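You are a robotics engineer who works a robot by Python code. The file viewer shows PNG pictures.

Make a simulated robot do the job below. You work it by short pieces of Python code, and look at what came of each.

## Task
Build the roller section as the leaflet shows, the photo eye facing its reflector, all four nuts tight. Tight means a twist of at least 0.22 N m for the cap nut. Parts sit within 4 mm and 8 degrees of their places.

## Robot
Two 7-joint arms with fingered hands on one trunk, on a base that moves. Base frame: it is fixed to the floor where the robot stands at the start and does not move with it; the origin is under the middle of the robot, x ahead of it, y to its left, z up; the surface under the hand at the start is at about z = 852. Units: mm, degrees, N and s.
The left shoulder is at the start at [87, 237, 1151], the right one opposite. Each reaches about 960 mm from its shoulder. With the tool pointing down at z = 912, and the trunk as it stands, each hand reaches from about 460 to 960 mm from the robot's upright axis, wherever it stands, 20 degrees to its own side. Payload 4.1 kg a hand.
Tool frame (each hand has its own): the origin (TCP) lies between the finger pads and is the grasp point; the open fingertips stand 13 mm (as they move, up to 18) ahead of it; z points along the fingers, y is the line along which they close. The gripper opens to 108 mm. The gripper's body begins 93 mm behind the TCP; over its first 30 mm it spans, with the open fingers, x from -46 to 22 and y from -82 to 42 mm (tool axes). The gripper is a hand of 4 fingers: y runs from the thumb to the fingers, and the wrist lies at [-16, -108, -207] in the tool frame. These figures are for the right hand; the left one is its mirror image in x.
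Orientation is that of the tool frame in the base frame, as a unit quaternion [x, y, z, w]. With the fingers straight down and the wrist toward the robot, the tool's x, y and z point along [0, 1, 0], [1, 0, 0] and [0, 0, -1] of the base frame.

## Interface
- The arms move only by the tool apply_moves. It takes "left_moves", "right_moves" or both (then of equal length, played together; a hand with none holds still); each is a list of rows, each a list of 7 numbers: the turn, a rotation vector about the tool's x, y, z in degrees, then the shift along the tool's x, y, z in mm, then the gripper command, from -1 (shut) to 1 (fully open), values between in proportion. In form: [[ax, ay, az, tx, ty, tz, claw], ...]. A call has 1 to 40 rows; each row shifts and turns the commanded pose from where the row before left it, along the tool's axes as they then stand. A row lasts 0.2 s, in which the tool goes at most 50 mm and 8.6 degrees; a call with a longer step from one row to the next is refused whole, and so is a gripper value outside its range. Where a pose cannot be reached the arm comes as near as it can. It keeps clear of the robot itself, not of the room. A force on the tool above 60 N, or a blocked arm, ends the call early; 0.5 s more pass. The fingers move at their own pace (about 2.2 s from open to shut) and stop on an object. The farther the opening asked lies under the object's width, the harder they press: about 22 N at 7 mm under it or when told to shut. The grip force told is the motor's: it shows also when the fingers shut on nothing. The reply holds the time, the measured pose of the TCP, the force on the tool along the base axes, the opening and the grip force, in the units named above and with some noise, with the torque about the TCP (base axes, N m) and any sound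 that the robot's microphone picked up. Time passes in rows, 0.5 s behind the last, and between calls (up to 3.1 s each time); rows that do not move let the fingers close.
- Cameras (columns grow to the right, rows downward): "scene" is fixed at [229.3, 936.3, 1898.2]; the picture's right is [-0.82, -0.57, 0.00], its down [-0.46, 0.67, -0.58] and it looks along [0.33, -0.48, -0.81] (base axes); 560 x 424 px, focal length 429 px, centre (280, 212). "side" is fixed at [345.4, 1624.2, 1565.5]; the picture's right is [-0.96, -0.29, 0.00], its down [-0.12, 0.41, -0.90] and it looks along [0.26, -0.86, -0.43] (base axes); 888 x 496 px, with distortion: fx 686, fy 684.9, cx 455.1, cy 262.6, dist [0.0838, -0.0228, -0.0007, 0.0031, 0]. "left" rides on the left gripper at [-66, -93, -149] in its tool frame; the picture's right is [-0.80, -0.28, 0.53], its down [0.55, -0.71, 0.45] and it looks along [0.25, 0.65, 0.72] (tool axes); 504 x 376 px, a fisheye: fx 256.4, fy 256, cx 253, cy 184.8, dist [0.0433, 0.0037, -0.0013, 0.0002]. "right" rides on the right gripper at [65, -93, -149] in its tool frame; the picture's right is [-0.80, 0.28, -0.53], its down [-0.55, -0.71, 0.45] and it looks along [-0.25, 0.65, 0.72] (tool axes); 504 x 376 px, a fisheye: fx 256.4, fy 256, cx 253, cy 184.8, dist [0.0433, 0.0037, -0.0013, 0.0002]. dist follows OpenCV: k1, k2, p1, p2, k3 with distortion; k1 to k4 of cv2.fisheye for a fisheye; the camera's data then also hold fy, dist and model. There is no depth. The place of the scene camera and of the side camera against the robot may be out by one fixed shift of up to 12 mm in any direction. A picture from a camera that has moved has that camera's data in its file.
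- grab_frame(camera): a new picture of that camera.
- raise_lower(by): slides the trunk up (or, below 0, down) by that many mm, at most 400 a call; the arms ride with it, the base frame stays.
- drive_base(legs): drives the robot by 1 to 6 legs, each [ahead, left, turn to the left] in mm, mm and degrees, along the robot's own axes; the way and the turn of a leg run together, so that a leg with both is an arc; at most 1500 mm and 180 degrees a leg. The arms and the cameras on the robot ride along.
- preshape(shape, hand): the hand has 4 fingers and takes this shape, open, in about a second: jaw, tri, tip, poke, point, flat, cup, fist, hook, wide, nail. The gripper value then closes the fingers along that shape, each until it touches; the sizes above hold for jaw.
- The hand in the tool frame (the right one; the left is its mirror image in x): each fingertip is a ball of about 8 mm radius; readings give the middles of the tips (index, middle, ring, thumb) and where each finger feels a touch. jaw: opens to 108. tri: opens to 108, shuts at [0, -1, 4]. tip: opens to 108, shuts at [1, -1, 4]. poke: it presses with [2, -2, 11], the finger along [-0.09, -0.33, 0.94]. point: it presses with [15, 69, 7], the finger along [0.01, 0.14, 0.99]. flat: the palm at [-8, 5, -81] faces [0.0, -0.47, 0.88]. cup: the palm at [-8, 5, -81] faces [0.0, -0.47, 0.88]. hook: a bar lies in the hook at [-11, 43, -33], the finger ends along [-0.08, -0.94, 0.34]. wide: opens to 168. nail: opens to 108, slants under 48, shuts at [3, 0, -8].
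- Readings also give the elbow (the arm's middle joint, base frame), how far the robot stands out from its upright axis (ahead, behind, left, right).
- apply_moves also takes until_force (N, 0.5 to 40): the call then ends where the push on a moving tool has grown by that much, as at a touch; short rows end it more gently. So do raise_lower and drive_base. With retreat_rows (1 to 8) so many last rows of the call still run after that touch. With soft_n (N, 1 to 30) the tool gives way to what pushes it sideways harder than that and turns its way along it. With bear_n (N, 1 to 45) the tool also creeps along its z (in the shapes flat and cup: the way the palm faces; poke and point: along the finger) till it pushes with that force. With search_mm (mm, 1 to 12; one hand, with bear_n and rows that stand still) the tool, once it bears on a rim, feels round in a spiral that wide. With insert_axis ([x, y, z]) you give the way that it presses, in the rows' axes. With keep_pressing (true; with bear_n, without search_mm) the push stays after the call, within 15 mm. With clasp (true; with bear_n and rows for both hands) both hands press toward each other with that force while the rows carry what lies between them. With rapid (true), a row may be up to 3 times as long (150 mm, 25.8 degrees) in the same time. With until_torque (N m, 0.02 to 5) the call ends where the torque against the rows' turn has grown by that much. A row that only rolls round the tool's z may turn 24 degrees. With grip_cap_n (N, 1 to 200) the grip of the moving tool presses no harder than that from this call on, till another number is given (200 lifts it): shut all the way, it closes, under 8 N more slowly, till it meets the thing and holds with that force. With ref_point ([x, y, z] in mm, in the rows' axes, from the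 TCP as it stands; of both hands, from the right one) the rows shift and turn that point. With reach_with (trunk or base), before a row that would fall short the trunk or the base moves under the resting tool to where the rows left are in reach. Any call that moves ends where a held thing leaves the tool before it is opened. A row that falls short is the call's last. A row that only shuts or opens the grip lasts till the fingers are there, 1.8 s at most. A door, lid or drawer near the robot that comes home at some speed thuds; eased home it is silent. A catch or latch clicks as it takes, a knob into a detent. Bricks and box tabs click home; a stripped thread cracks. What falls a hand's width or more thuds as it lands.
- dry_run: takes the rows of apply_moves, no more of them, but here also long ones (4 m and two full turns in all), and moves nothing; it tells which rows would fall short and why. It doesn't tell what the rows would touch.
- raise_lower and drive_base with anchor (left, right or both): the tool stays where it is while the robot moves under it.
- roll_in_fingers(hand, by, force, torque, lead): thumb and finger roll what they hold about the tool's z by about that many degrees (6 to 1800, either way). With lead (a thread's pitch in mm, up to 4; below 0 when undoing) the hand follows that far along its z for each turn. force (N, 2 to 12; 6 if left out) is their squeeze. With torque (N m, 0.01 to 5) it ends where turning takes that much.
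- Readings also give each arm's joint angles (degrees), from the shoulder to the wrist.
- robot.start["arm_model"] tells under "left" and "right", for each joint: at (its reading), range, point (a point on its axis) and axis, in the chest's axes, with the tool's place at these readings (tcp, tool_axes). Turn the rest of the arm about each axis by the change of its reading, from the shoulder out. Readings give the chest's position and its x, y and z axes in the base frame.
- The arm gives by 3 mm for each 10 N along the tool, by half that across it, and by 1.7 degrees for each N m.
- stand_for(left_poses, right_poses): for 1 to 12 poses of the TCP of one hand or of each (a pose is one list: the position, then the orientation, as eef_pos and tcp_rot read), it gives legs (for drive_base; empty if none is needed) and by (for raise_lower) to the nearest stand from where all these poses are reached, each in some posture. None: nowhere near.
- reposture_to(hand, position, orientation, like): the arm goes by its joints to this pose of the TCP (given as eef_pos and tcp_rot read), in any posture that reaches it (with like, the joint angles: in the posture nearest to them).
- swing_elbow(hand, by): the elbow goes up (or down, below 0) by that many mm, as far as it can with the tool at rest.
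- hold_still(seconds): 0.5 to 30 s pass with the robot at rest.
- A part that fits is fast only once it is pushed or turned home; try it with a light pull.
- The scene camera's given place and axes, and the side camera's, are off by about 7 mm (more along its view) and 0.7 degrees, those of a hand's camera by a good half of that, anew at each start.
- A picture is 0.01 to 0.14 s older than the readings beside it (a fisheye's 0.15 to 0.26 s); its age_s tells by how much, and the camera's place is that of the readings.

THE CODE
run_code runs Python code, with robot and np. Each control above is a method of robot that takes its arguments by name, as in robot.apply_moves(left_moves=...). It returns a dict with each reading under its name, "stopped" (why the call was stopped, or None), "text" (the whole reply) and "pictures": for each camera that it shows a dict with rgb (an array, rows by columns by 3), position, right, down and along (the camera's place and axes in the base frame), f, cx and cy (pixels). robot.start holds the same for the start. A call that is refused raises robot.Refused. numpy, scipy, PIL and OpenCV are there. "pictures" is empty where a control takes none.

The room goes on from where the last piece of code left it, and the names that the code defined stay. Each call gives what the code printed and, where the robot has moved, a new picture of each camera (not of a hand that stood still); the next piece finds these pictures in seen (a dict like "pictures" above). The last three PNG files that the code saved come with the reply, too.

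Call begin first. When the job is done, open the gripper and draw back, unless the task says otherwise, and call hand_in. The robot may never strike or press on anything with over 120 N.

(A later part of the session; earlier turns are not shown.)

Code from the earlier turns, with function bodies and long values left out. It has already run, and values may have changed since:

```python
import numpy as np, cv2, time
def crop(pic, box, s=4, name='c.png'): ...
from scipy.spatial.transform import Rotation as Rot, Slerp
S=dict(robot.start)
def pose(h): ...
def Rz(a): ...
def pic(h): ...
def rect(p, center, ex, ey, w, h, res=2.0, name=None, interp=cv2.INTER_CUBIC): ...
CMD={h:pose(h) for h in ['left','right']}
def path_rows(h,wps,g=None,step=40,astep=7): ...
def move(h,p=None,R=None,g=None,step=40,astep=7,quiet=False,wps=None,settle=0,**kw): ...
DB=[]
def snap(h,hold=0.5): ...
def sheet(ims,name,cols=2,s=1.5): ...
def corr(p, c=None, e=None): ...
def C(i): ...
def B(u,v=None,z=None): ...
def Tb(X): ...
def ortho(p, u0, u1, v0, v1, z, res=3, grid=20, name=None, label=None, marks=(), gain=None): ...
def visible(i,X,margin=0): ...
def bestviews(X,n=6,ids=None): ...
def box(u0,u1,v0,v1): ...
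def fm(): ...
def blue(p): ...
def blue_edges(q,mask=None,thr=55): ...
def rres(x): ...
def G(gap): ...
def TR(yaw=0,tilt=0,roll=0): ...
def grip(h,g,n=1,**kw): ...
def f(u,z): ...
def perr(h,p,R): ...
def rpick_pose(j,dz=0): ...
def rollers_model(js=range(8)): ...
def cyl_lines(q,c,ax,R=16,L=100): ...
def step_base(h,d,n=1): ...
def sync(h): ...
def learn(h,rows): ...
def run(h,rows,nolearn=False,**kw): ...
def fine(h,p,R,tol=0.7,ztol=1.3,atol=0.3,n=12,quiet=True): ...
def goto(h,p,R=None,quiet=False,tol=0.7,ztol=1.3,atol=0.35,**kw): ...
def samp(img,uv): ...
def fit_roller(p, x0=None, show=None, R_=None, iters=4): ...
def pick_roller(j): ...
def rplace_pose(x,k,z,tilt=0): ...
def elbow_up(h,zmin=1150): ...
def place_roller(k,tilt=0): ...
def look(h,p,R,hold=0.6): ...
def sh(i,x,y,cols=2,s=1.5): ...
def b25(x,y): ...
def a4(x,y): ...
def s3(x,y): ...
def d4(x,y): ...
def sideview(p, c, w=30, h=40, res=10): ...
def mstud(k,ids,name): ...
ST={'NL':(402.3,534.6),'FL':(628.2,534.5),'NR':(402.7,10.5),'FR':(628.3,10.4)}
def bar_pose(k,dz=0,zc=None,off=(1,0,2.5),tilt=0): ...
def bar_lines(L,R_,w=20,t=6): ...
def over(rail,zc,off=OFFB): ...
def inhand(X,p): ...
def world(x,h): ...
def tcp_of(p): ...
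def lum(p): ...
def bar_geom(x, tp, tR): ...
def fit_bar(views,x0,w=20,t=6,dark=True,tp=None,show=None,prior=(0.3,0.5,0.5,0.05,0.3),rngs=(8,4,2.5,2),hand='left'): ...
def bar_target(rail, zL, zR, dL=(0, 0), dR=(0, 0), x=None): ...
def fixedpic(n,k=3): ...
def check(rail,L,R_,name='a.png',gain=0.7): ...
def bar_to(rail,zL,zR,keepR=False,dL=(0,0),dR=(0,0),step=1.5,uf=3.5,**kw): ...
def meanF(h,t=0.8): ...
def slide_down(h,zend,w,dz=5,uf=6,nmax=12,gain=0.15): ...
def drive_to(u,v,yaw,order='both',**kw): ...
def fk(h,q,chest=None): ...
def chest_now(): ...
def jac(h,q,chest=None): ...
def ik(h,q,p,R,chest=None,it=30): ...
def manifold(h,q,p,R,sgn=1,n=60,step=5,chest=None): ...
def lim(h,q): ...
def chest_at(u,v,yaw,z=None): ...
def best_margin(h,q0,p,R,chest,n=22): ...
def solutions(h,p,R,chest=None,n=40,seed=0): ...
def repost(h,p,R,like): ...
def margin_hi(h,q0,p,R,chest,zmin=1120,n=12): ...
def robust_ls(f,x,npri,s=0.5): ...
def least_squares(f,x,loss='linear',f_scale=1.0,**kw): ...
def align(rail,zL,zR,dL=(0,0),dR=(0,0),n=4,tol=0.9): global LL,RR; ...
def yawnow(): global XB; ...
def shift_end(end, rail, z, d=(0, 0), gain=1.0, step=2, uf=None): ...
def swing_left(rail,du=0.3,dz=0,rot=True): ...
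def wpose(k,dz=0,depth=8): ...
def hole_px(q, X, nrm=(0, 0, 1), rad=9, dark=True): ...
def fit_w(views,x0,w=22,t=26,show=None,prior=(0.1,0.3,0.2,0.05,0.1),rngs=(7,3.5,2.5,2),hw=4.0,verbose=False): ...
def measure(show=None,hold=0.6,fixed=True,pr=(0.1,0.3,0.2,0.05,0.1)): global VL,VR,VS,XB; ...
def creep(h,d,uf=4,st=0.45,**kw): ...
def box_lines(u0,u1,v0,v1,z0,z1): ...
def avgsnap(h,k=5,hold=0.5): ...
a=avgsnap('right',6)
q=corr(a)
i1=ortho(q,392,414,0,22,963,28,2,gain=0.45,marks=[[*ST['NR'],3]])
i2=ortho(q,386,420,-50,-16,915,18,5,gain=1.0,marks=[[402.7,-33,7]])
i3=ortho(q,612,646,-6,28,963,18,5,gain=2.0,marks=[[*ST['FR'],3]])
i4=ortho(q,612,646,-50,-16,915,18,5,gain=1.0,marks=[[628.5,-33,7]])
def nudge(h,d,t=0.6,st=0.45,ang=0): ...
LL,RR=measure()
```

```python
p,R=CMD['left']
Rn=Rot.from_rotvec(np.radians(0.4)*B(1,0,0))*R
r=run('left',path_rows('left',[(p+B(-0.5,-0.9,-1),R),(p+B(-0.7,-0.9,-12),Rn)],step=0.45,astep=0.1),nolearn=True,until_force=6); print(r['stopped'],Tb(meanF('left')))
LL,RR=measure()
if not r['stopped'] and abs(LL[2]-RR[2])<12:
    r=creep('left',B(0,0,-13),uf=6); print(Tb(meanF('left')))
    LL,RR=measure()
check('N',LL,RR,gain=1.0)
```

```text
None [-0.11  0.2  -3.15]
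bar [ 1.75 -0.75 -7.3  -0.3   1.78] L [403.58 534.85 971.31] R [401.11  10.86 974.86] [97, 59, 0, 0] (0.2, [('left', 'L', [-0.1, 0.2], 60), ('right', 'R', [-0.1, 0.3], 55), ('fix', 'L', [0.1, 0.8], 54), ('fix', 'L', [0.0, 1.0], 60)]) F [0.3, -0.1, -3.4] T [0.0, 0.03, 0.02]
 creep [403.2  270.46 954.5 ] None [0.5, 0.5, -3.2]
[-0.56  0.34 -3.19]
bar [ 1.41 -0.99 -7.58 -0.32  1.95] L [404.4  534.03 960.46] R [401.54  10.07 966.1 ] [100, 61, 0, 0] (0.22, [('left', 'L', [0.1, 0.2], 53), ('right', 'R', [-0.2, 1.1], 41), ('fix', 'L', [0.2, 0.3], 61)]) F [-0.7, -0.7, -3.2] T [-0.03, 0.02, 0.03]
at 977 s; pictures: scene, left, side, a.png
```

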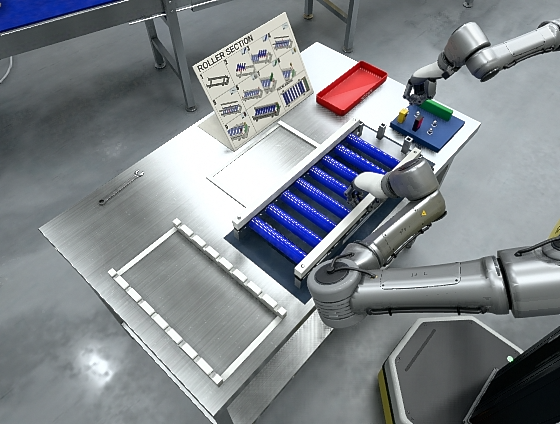

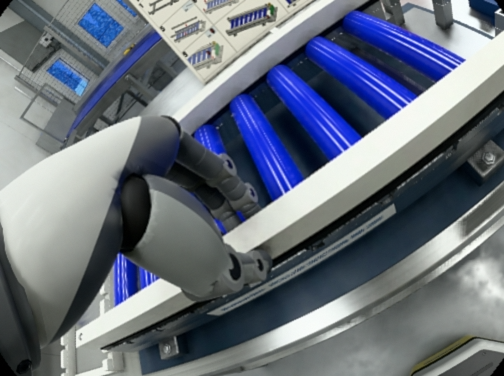

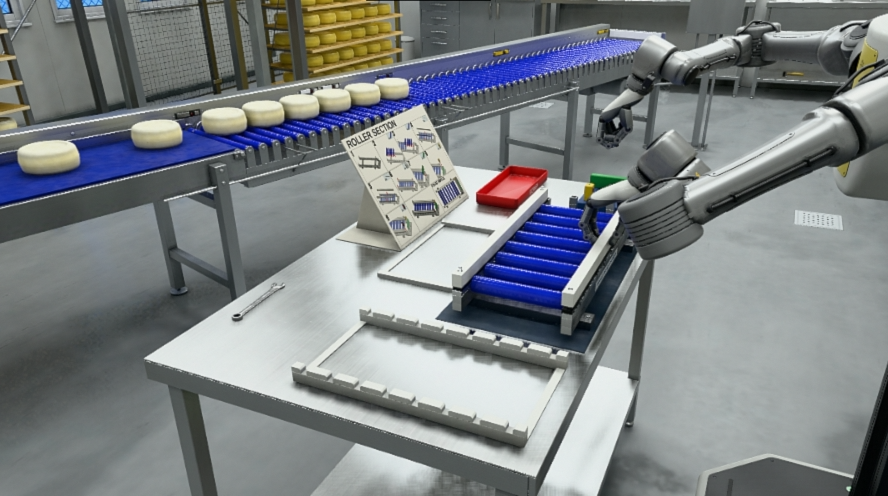

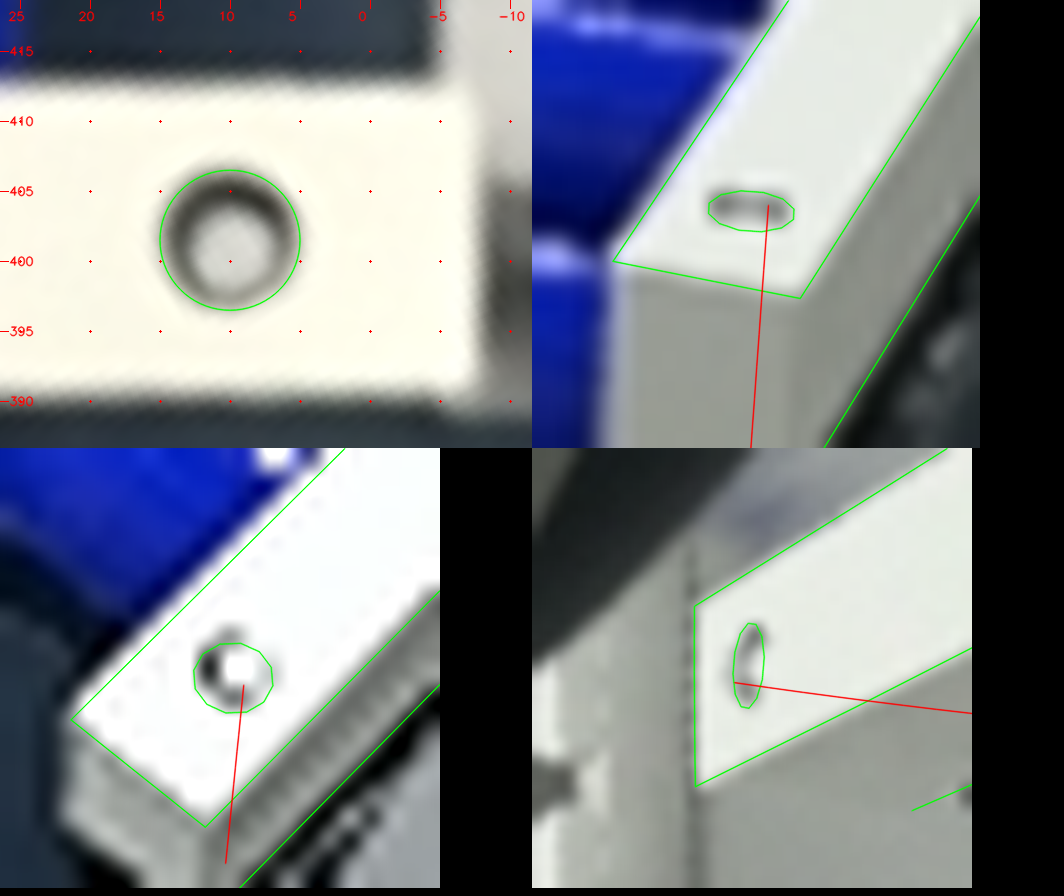

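```python
creep('left',B(-1.5,0,-1),uf=6)
creep('left',B(-0.3,0,-15),uf=7)
print(Tb(meanF('left')),S['left_ft_torque'])
LL,RR=measure()
def endview(name='a.png'):
    sd=fixedpic('side',6); out=[]
    for uu in (628.3,402.5):
        a2=rect(sd,B(uu,552.6,935),B(-1,0,0),[0,0,-1],70,90,8).copy()
        for z in range(895,980,5):
            y=int((980-z)*8); cv2.line(a2,(0,y),(25,y),(255,0,0),1); cv2.putText(a2,str(z),(26,y+4),0,0.4,(255,0,0),1)
        out.append(a2)
    sheet(out,name,2,1)
endview()
```

```text
creep [402.67 272.11 954.7 ] None [0.3, 0.0, -3.8]
 creep [402.39 271.97 947.1 ] stopped in row 26 (left hand): the force on the tool changed by as much as was asked; the commanded pose now lies on the row's line, as far along as the tool got [0.3, -0.2, -2.5]
[ 0.62  0.73 -0.91] [0.02, 0.02, 0.03]
bar [ 1.79 -1.24 -7.73 -0.43  1.57] L [400.74 534.89 954.19] R [400.02  10.89 955.81] [98, 62, 0, 0] (0.2, [('left', 'L', [-0.1, -0.6], 62), ('right', 'R', [0.4, -0.1], 40), ('fix', 'L', [-0.1, 0.3], 43), ('fix', 'L', [0.5, 0.7], 57)]) F [1.3, -0.9, 0.3] T [0.0, -0.01, 0.02]
at 986 s; pictures: scene, left, side, a.png
```

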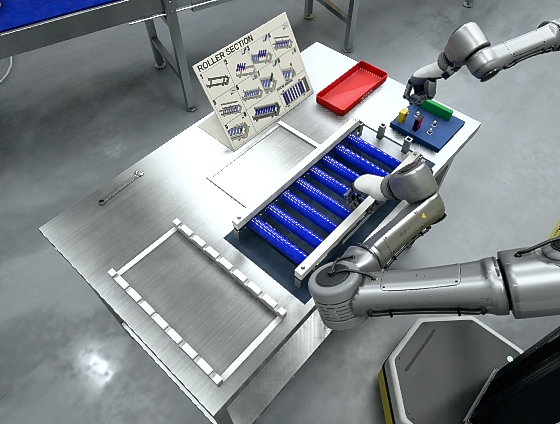

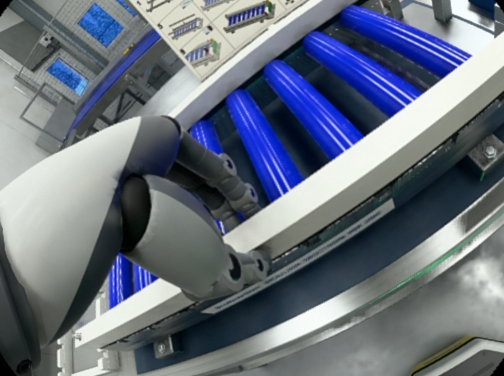

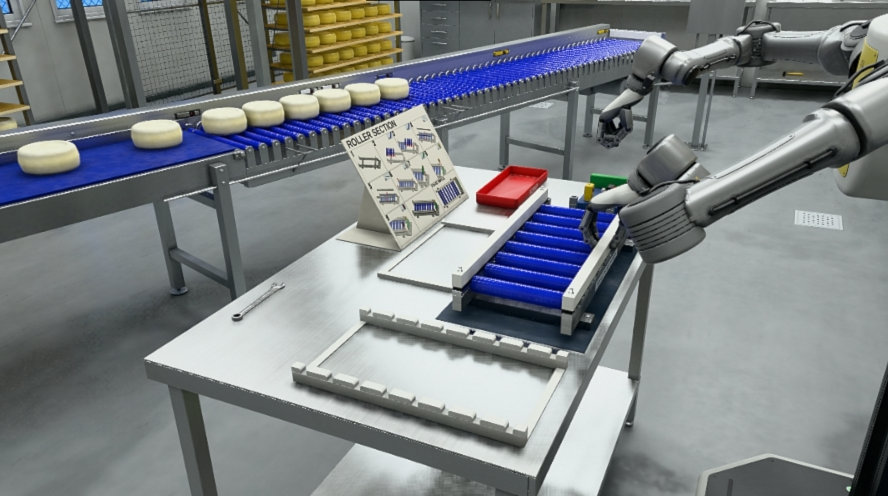

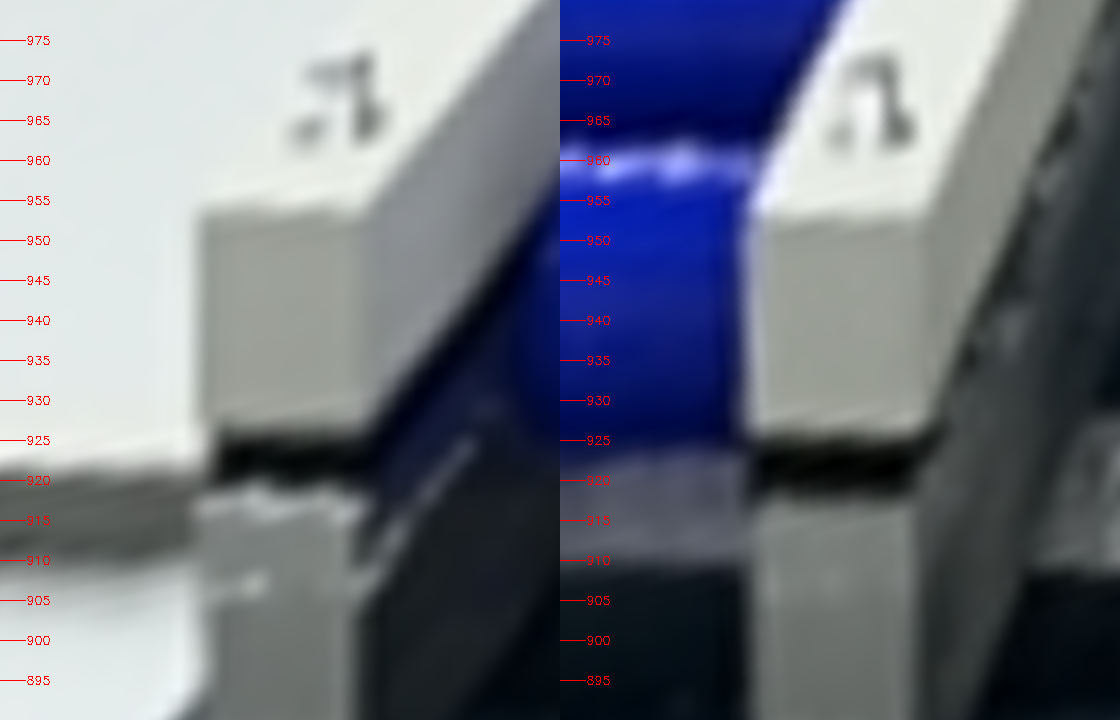

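```python
grip('left',G(36),2)
p,R=CMD['left']
move('left',wps=[(p+[0,0,40],R),(p+B(40,60,130),TR(0,0))],step=12)
al=snap('left')
ids=[]
for (u,v,z,yaw,tilt) in [(470,-160,1010,0,15),(560,-170,1000,0,10),(560,-260,1010,0,15),(470,-280,1010,0,15)]:
    a=look('right',B(u,v,z),TR(yaw,tilt))
    if a: ids.append(a['id'])
sheet([DB[i] for i in ids],'a.png',2,1.6)
```

```text
left t=987.4 pos=[434.1 214.8 945.8] eul=[ 1.43 -0.63 -8.28] F=[-0.5, 0.2, 0.0] T=[0.0, -0.02, 0.01] gap=35.9 gf=0.1 elb=[ 322.  587. 1152.] stop=None [[-8.8, 25.5, 3.5], [9.0, 25.8, 3.4], [28.0, 26.5, -0.3], [2.1, -26.5, 2.6]] 
left t=990.7 pos=[ 482.   271.3 1076.4] eul=[ 0.06  0.25 -7.79] F=[0.3, 0.3, 0.3] T=[0.02, 0.04, 0.02] gap=36.0 gf=0.1 elb=[ 328.  638. 1244.] stop=None 
294 elb [  89. -396. 1278.]
295 elb [ 135. -372. 1260.]
296 elb [ 119. -383. 1278.]
297 elb [  41. -414. 1311.]
at 998 s; pictures: scene, right, left, side, a.png
```

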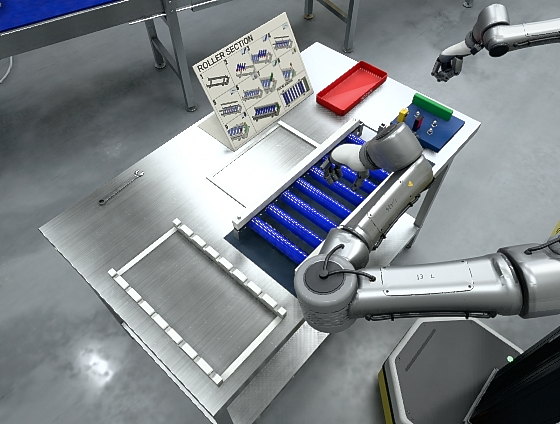

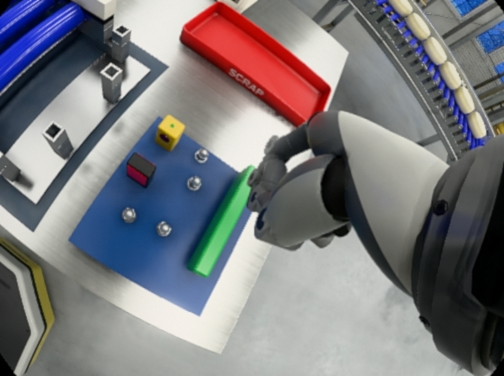

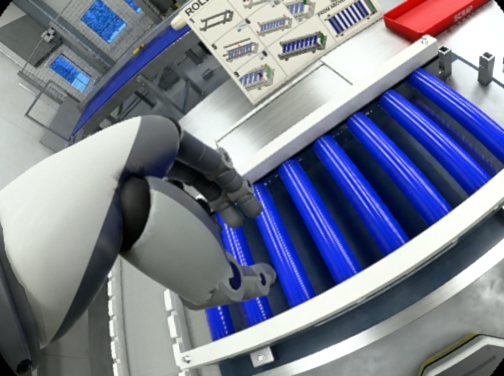

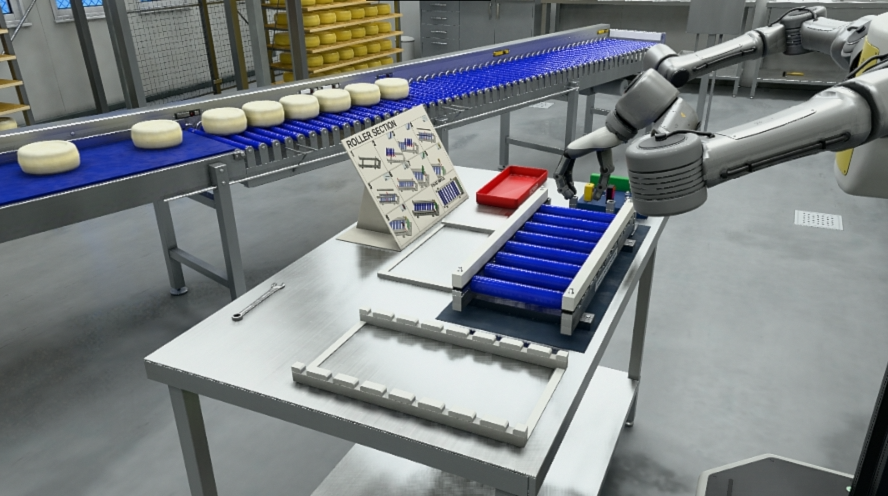

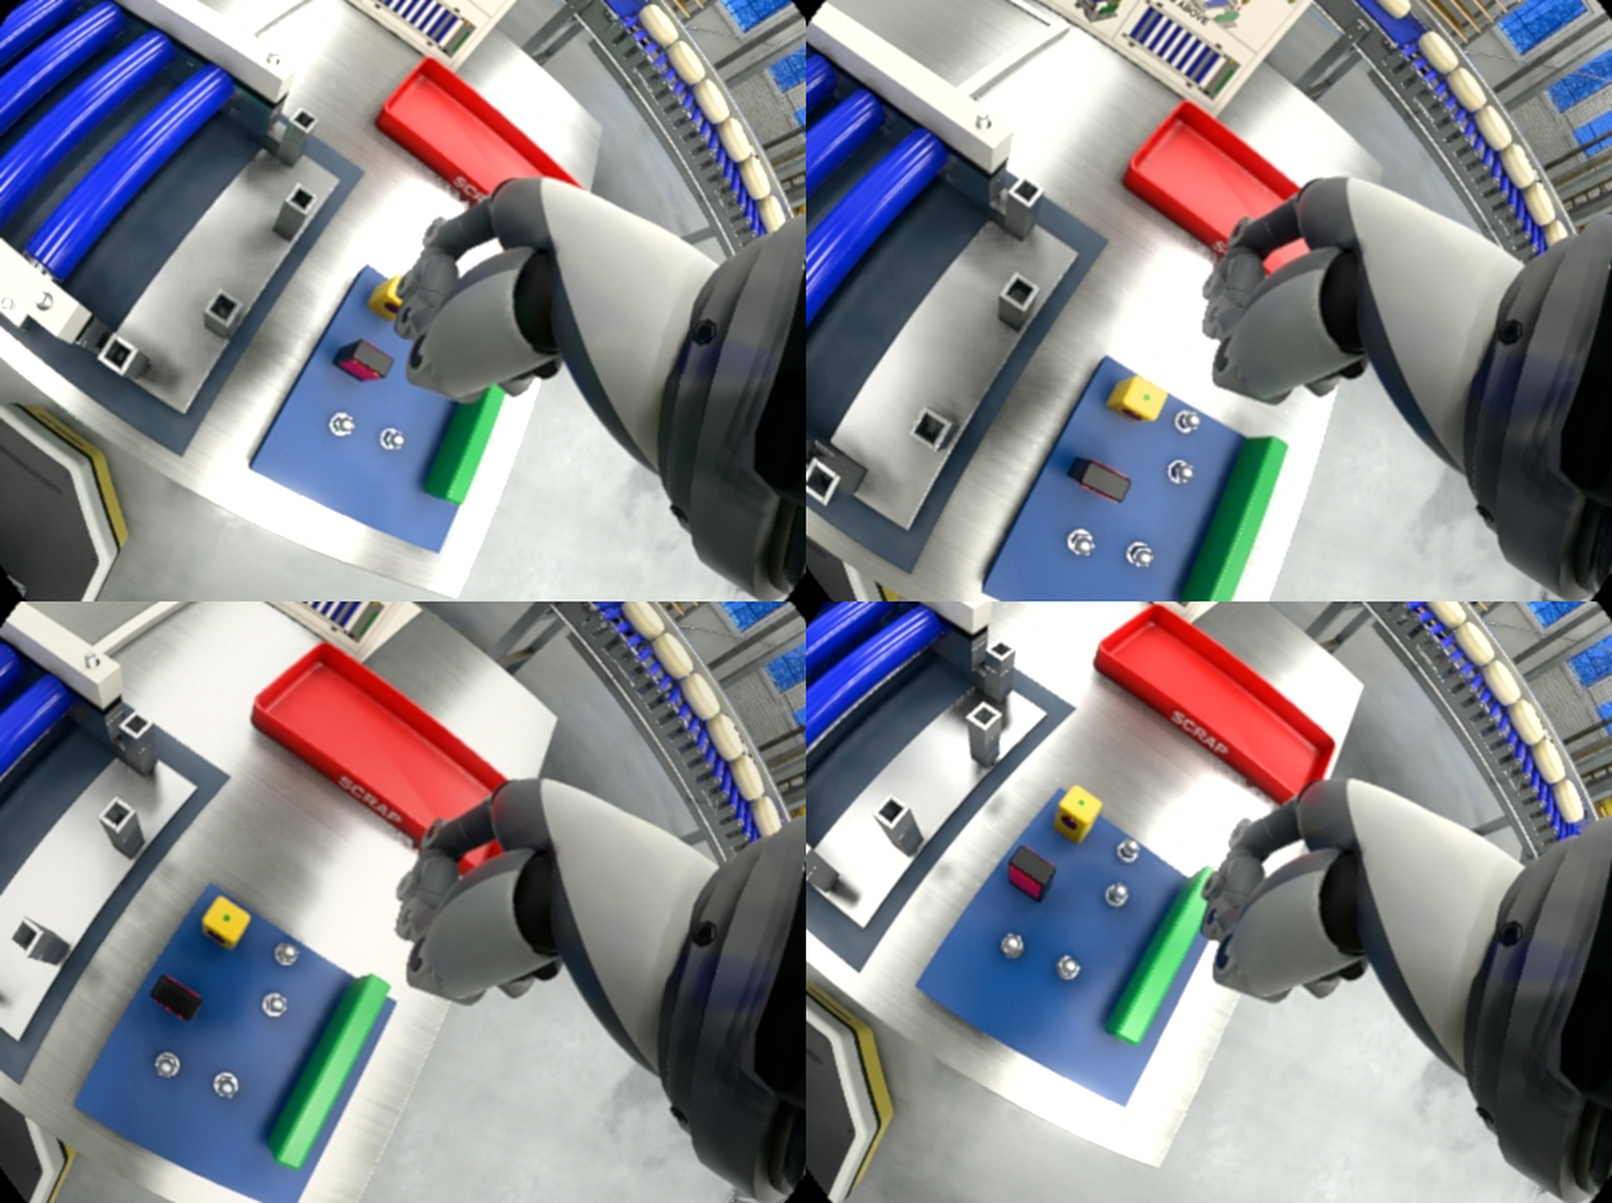

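```python
sheet([ortho(C(i),370,600,-345,-125,880,3.4,20,label=i) for i in ids],'a.png',2,1)
for i in ids: print(i,Tb(C(i)['position']))
sheet([crop(DB[297],(110,100,260,250),6,'x.png'),crop(DB[296],(80,170,230,320),6,'x.png')],'b.png',2,1)
```

```text
294 [ 409.59  -99.58 1186.09]
295 [ 485.17 -109.14 1171.49]
296 [ 497.81 -198.35 1185.98]
297 [ 410.26 -218.16 1185.46]
at 998 s; pictures: a.png, x.png, b.png
```

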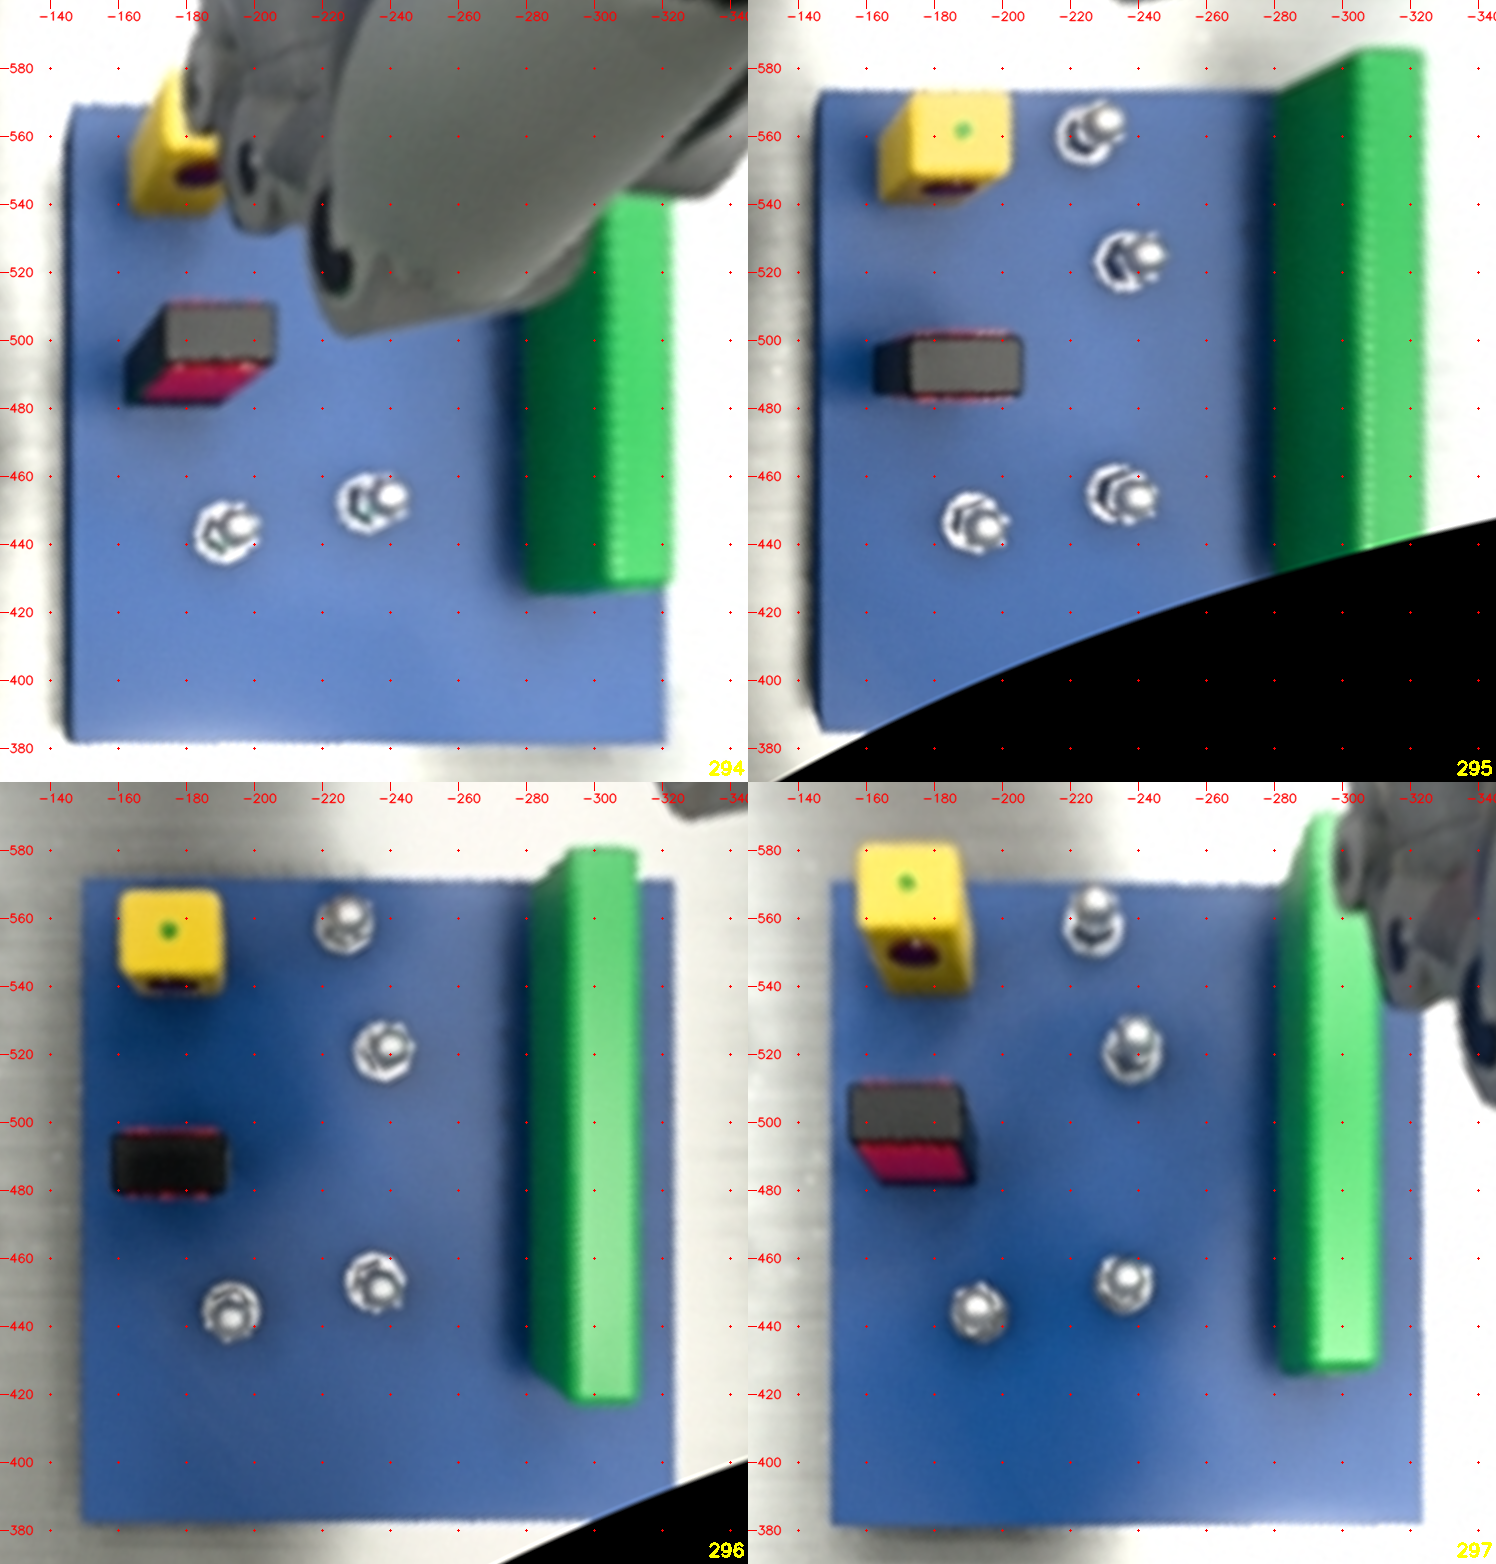

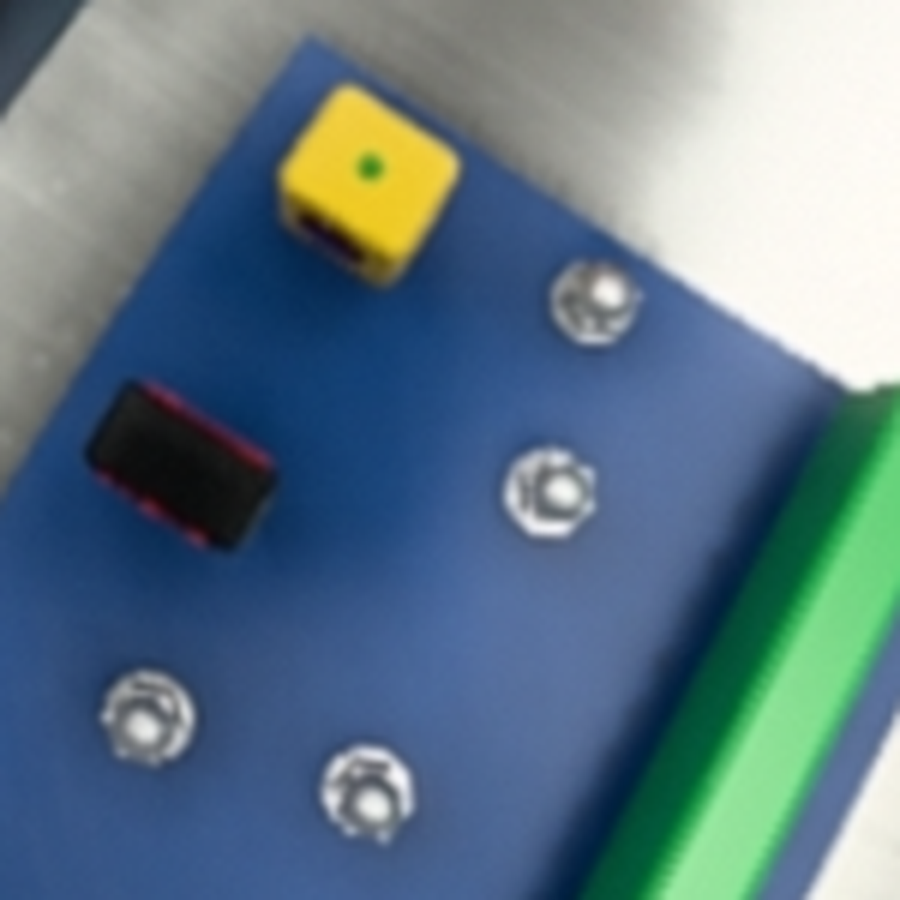

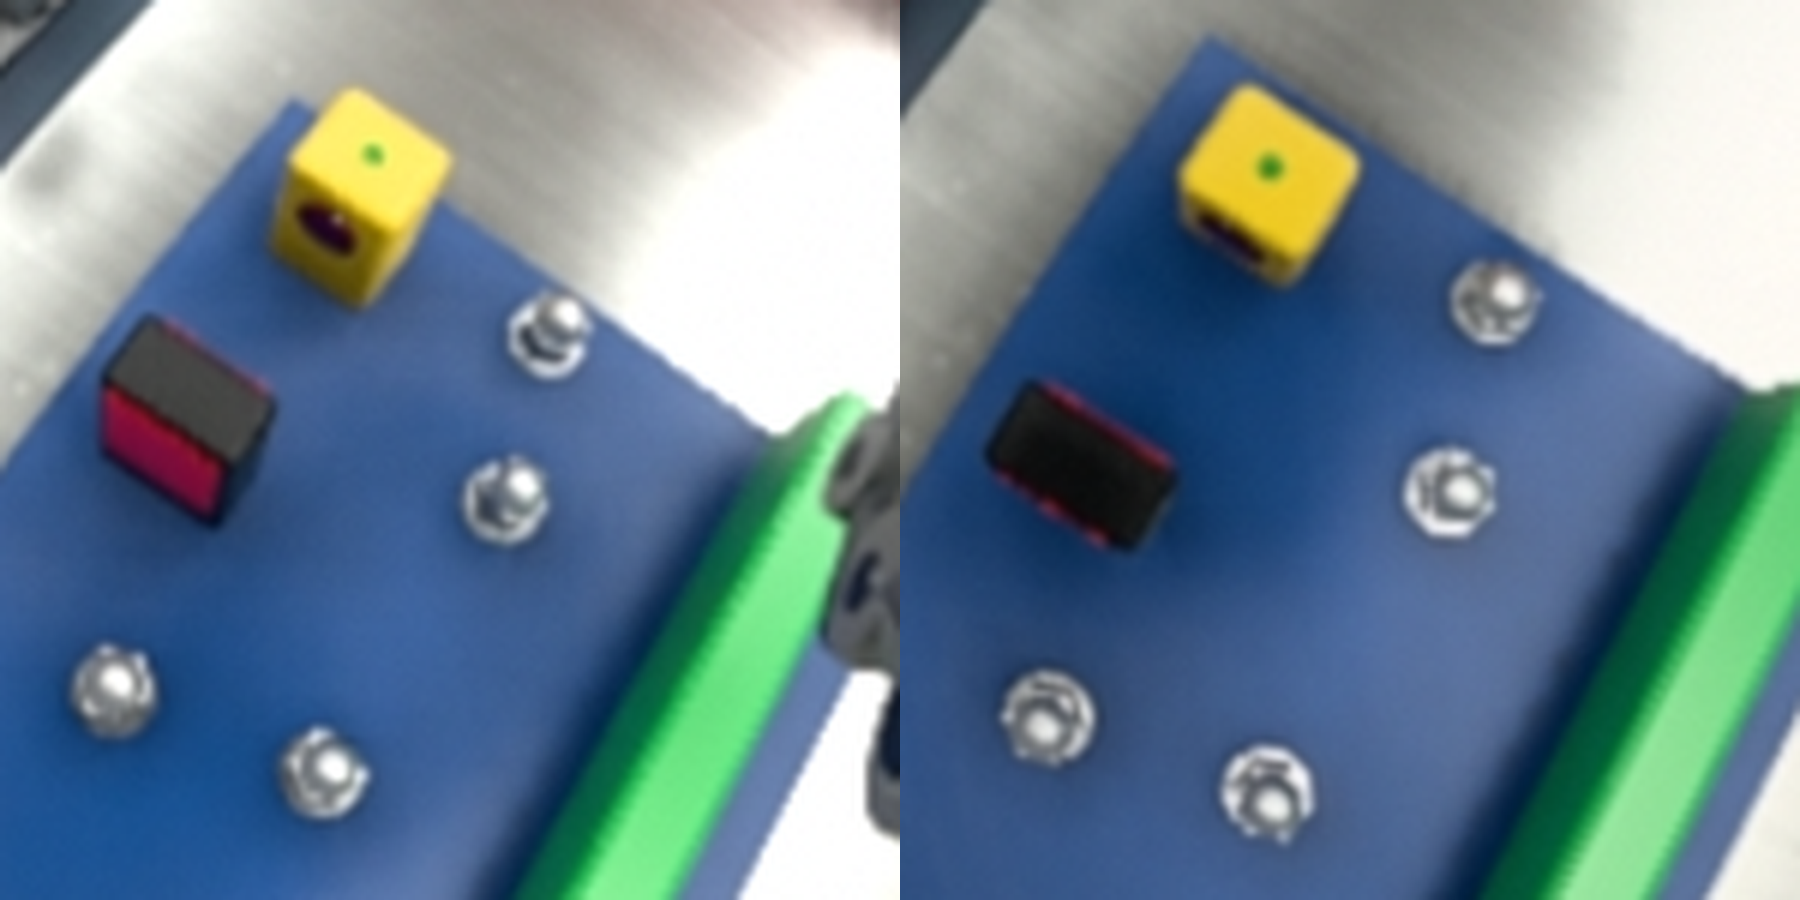

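```python
ids2=[]
for (u,v,z,yaw,tilt) in [(500,-250,965,0,20),(570,-280,965,0,20),(500,-250,975,0,-20),(490,-260,975,0,-40)]:
    a=look('right',B(u,v,z),TR(yaw,tilt))
    if a:
        a=avgsnap('right',4,0); ids2.append(a['id']); print(Tb(C(a['id'])['position']),S['right_joint angles'])
sheet([DB[i] for i in ids2],'a.png',2,1.6)
```

```text
298 elb [  94. -394. 1270.]
[ 455.96 -188.49 1144.5 ] [48.5, 73.0, -61.0, 98.9, 69.9, -62.6, 39.8]
300 elb [ 149. -365. 1254.]
[ 525.83 -219.5  1143.9 ] [54.3, 64.4, -60.8, 78.6, 74.8, -63.8, 26.3]
302 elb [ -32. -409. 1200.]
[ 349.51 -190.08 1084.66] [13.9, 75.1, -41.1, 111.2, 6.2, -35.3, 76.3]
304 elb [-101. -349. 1082.]
[ 310.23 -199.98 1027.18] [-4.8, 54.6, -17.0, 104.3, -27.4, -20.2, 81.0]
at 1004 s; pictures: scene, right, side, a.png
```

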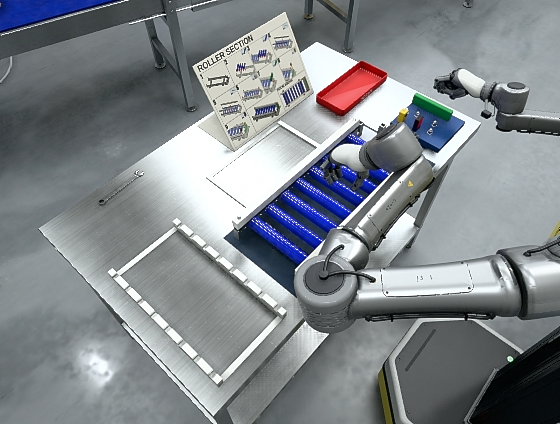

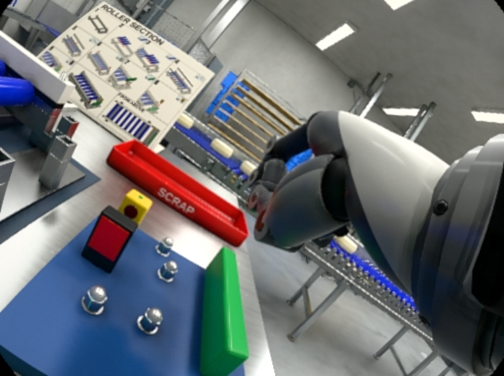

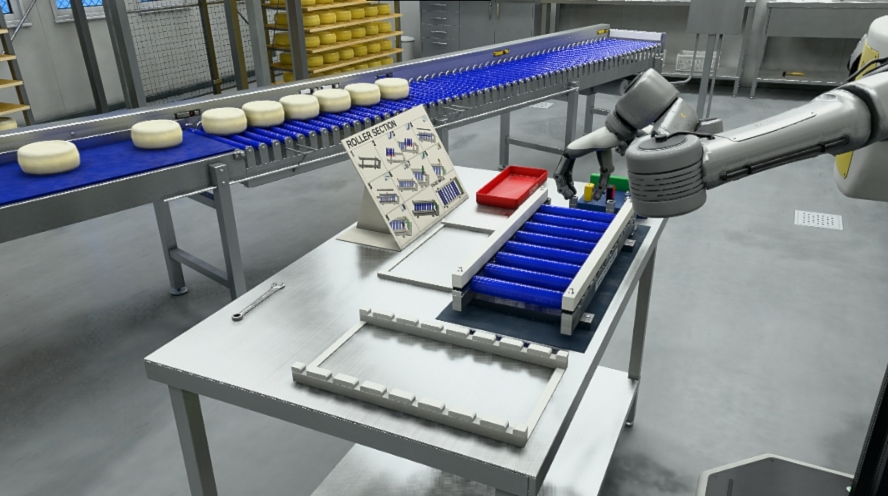

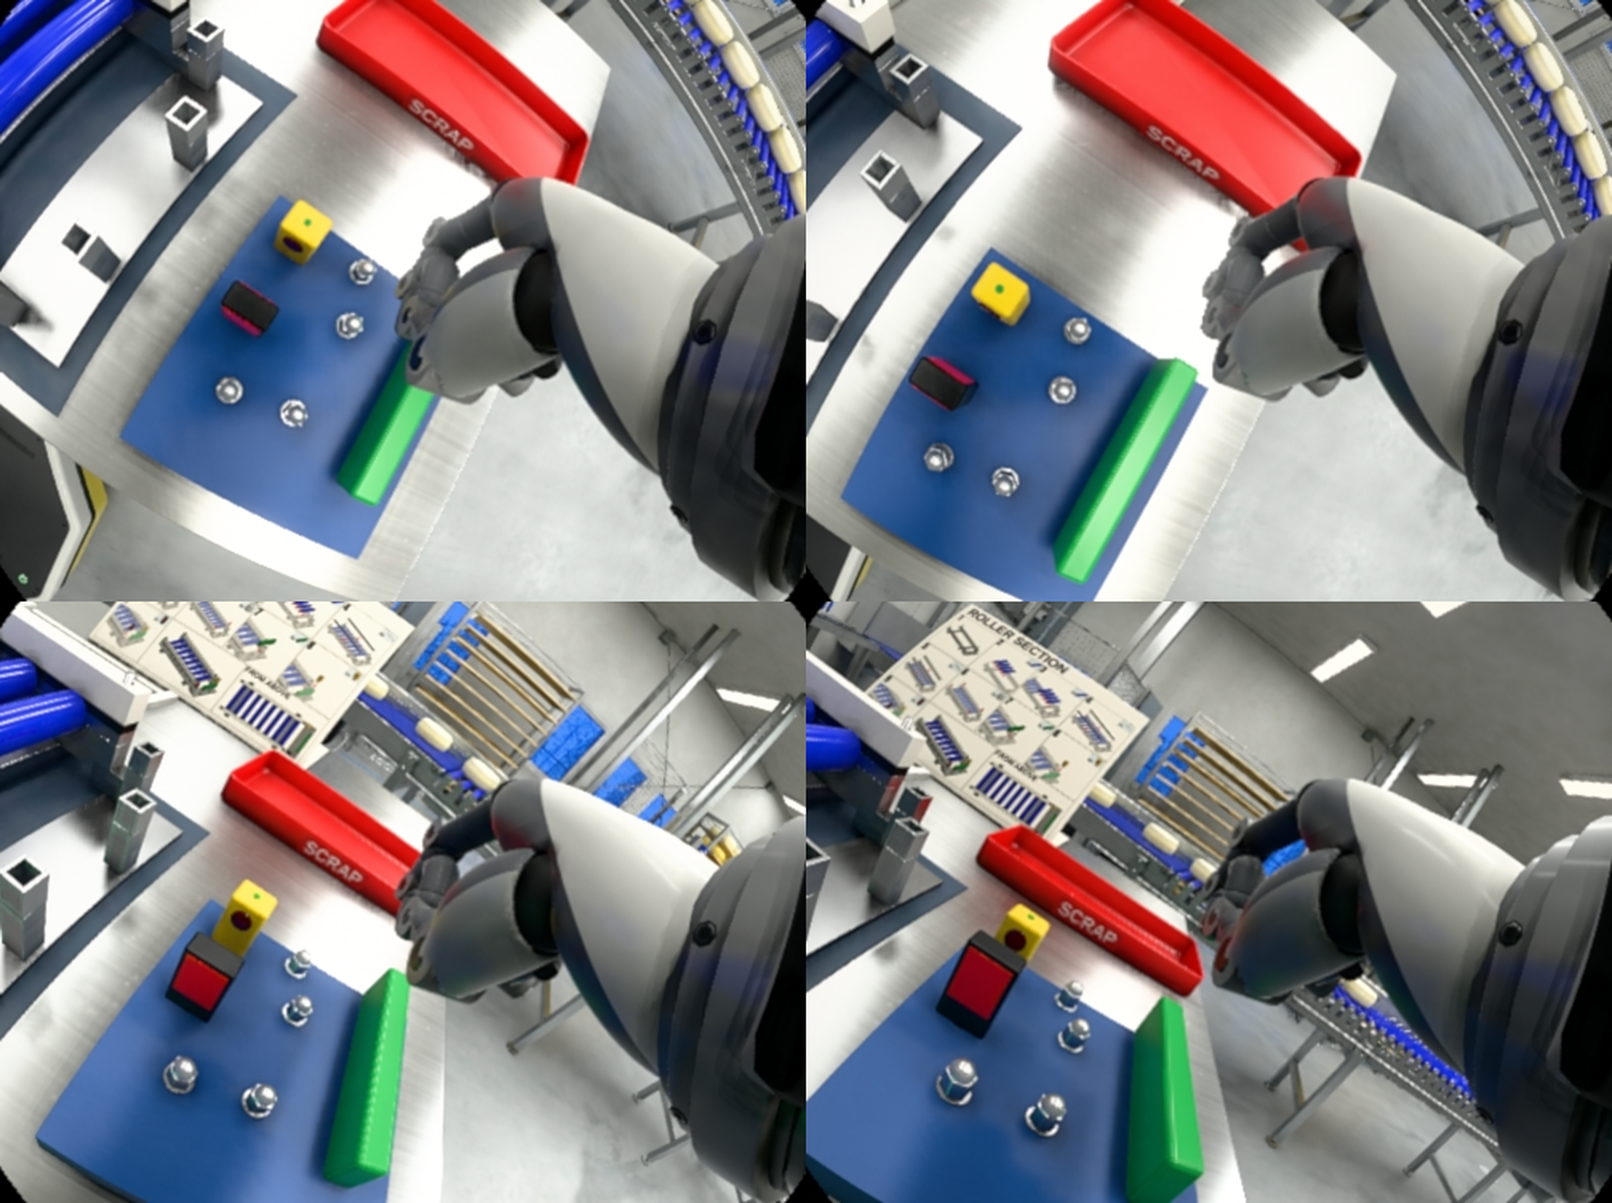

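```python
NUT={1:np.array([444,-193.]),2:np.array([452.5,-235.5]),3:np.array([521.5,-238.]),4:np.array([558.5,-227.])}
ims=[]
for k in (1,2,3,4):
    for i in [296,297]+ids2:
        u,v=NUT[k]; ims.append(ortho(C(i),u-16,u+24,v-18,v+18,875,8,5,label=i,marks=[[u,v,9]]))
sheet(ims,'a.png',6,1)
sheet([sideview(C(ids2[-1]),B(*NUT[k],885),40,20,16) for k in (1,2)]+[sideview(C(ids2[-2]),B(*NUT[k],885),40,20,16) for k in (1,2)],'b.png',2,1)
```

```text
at 1004 s; pictures: a.png, b.png
```

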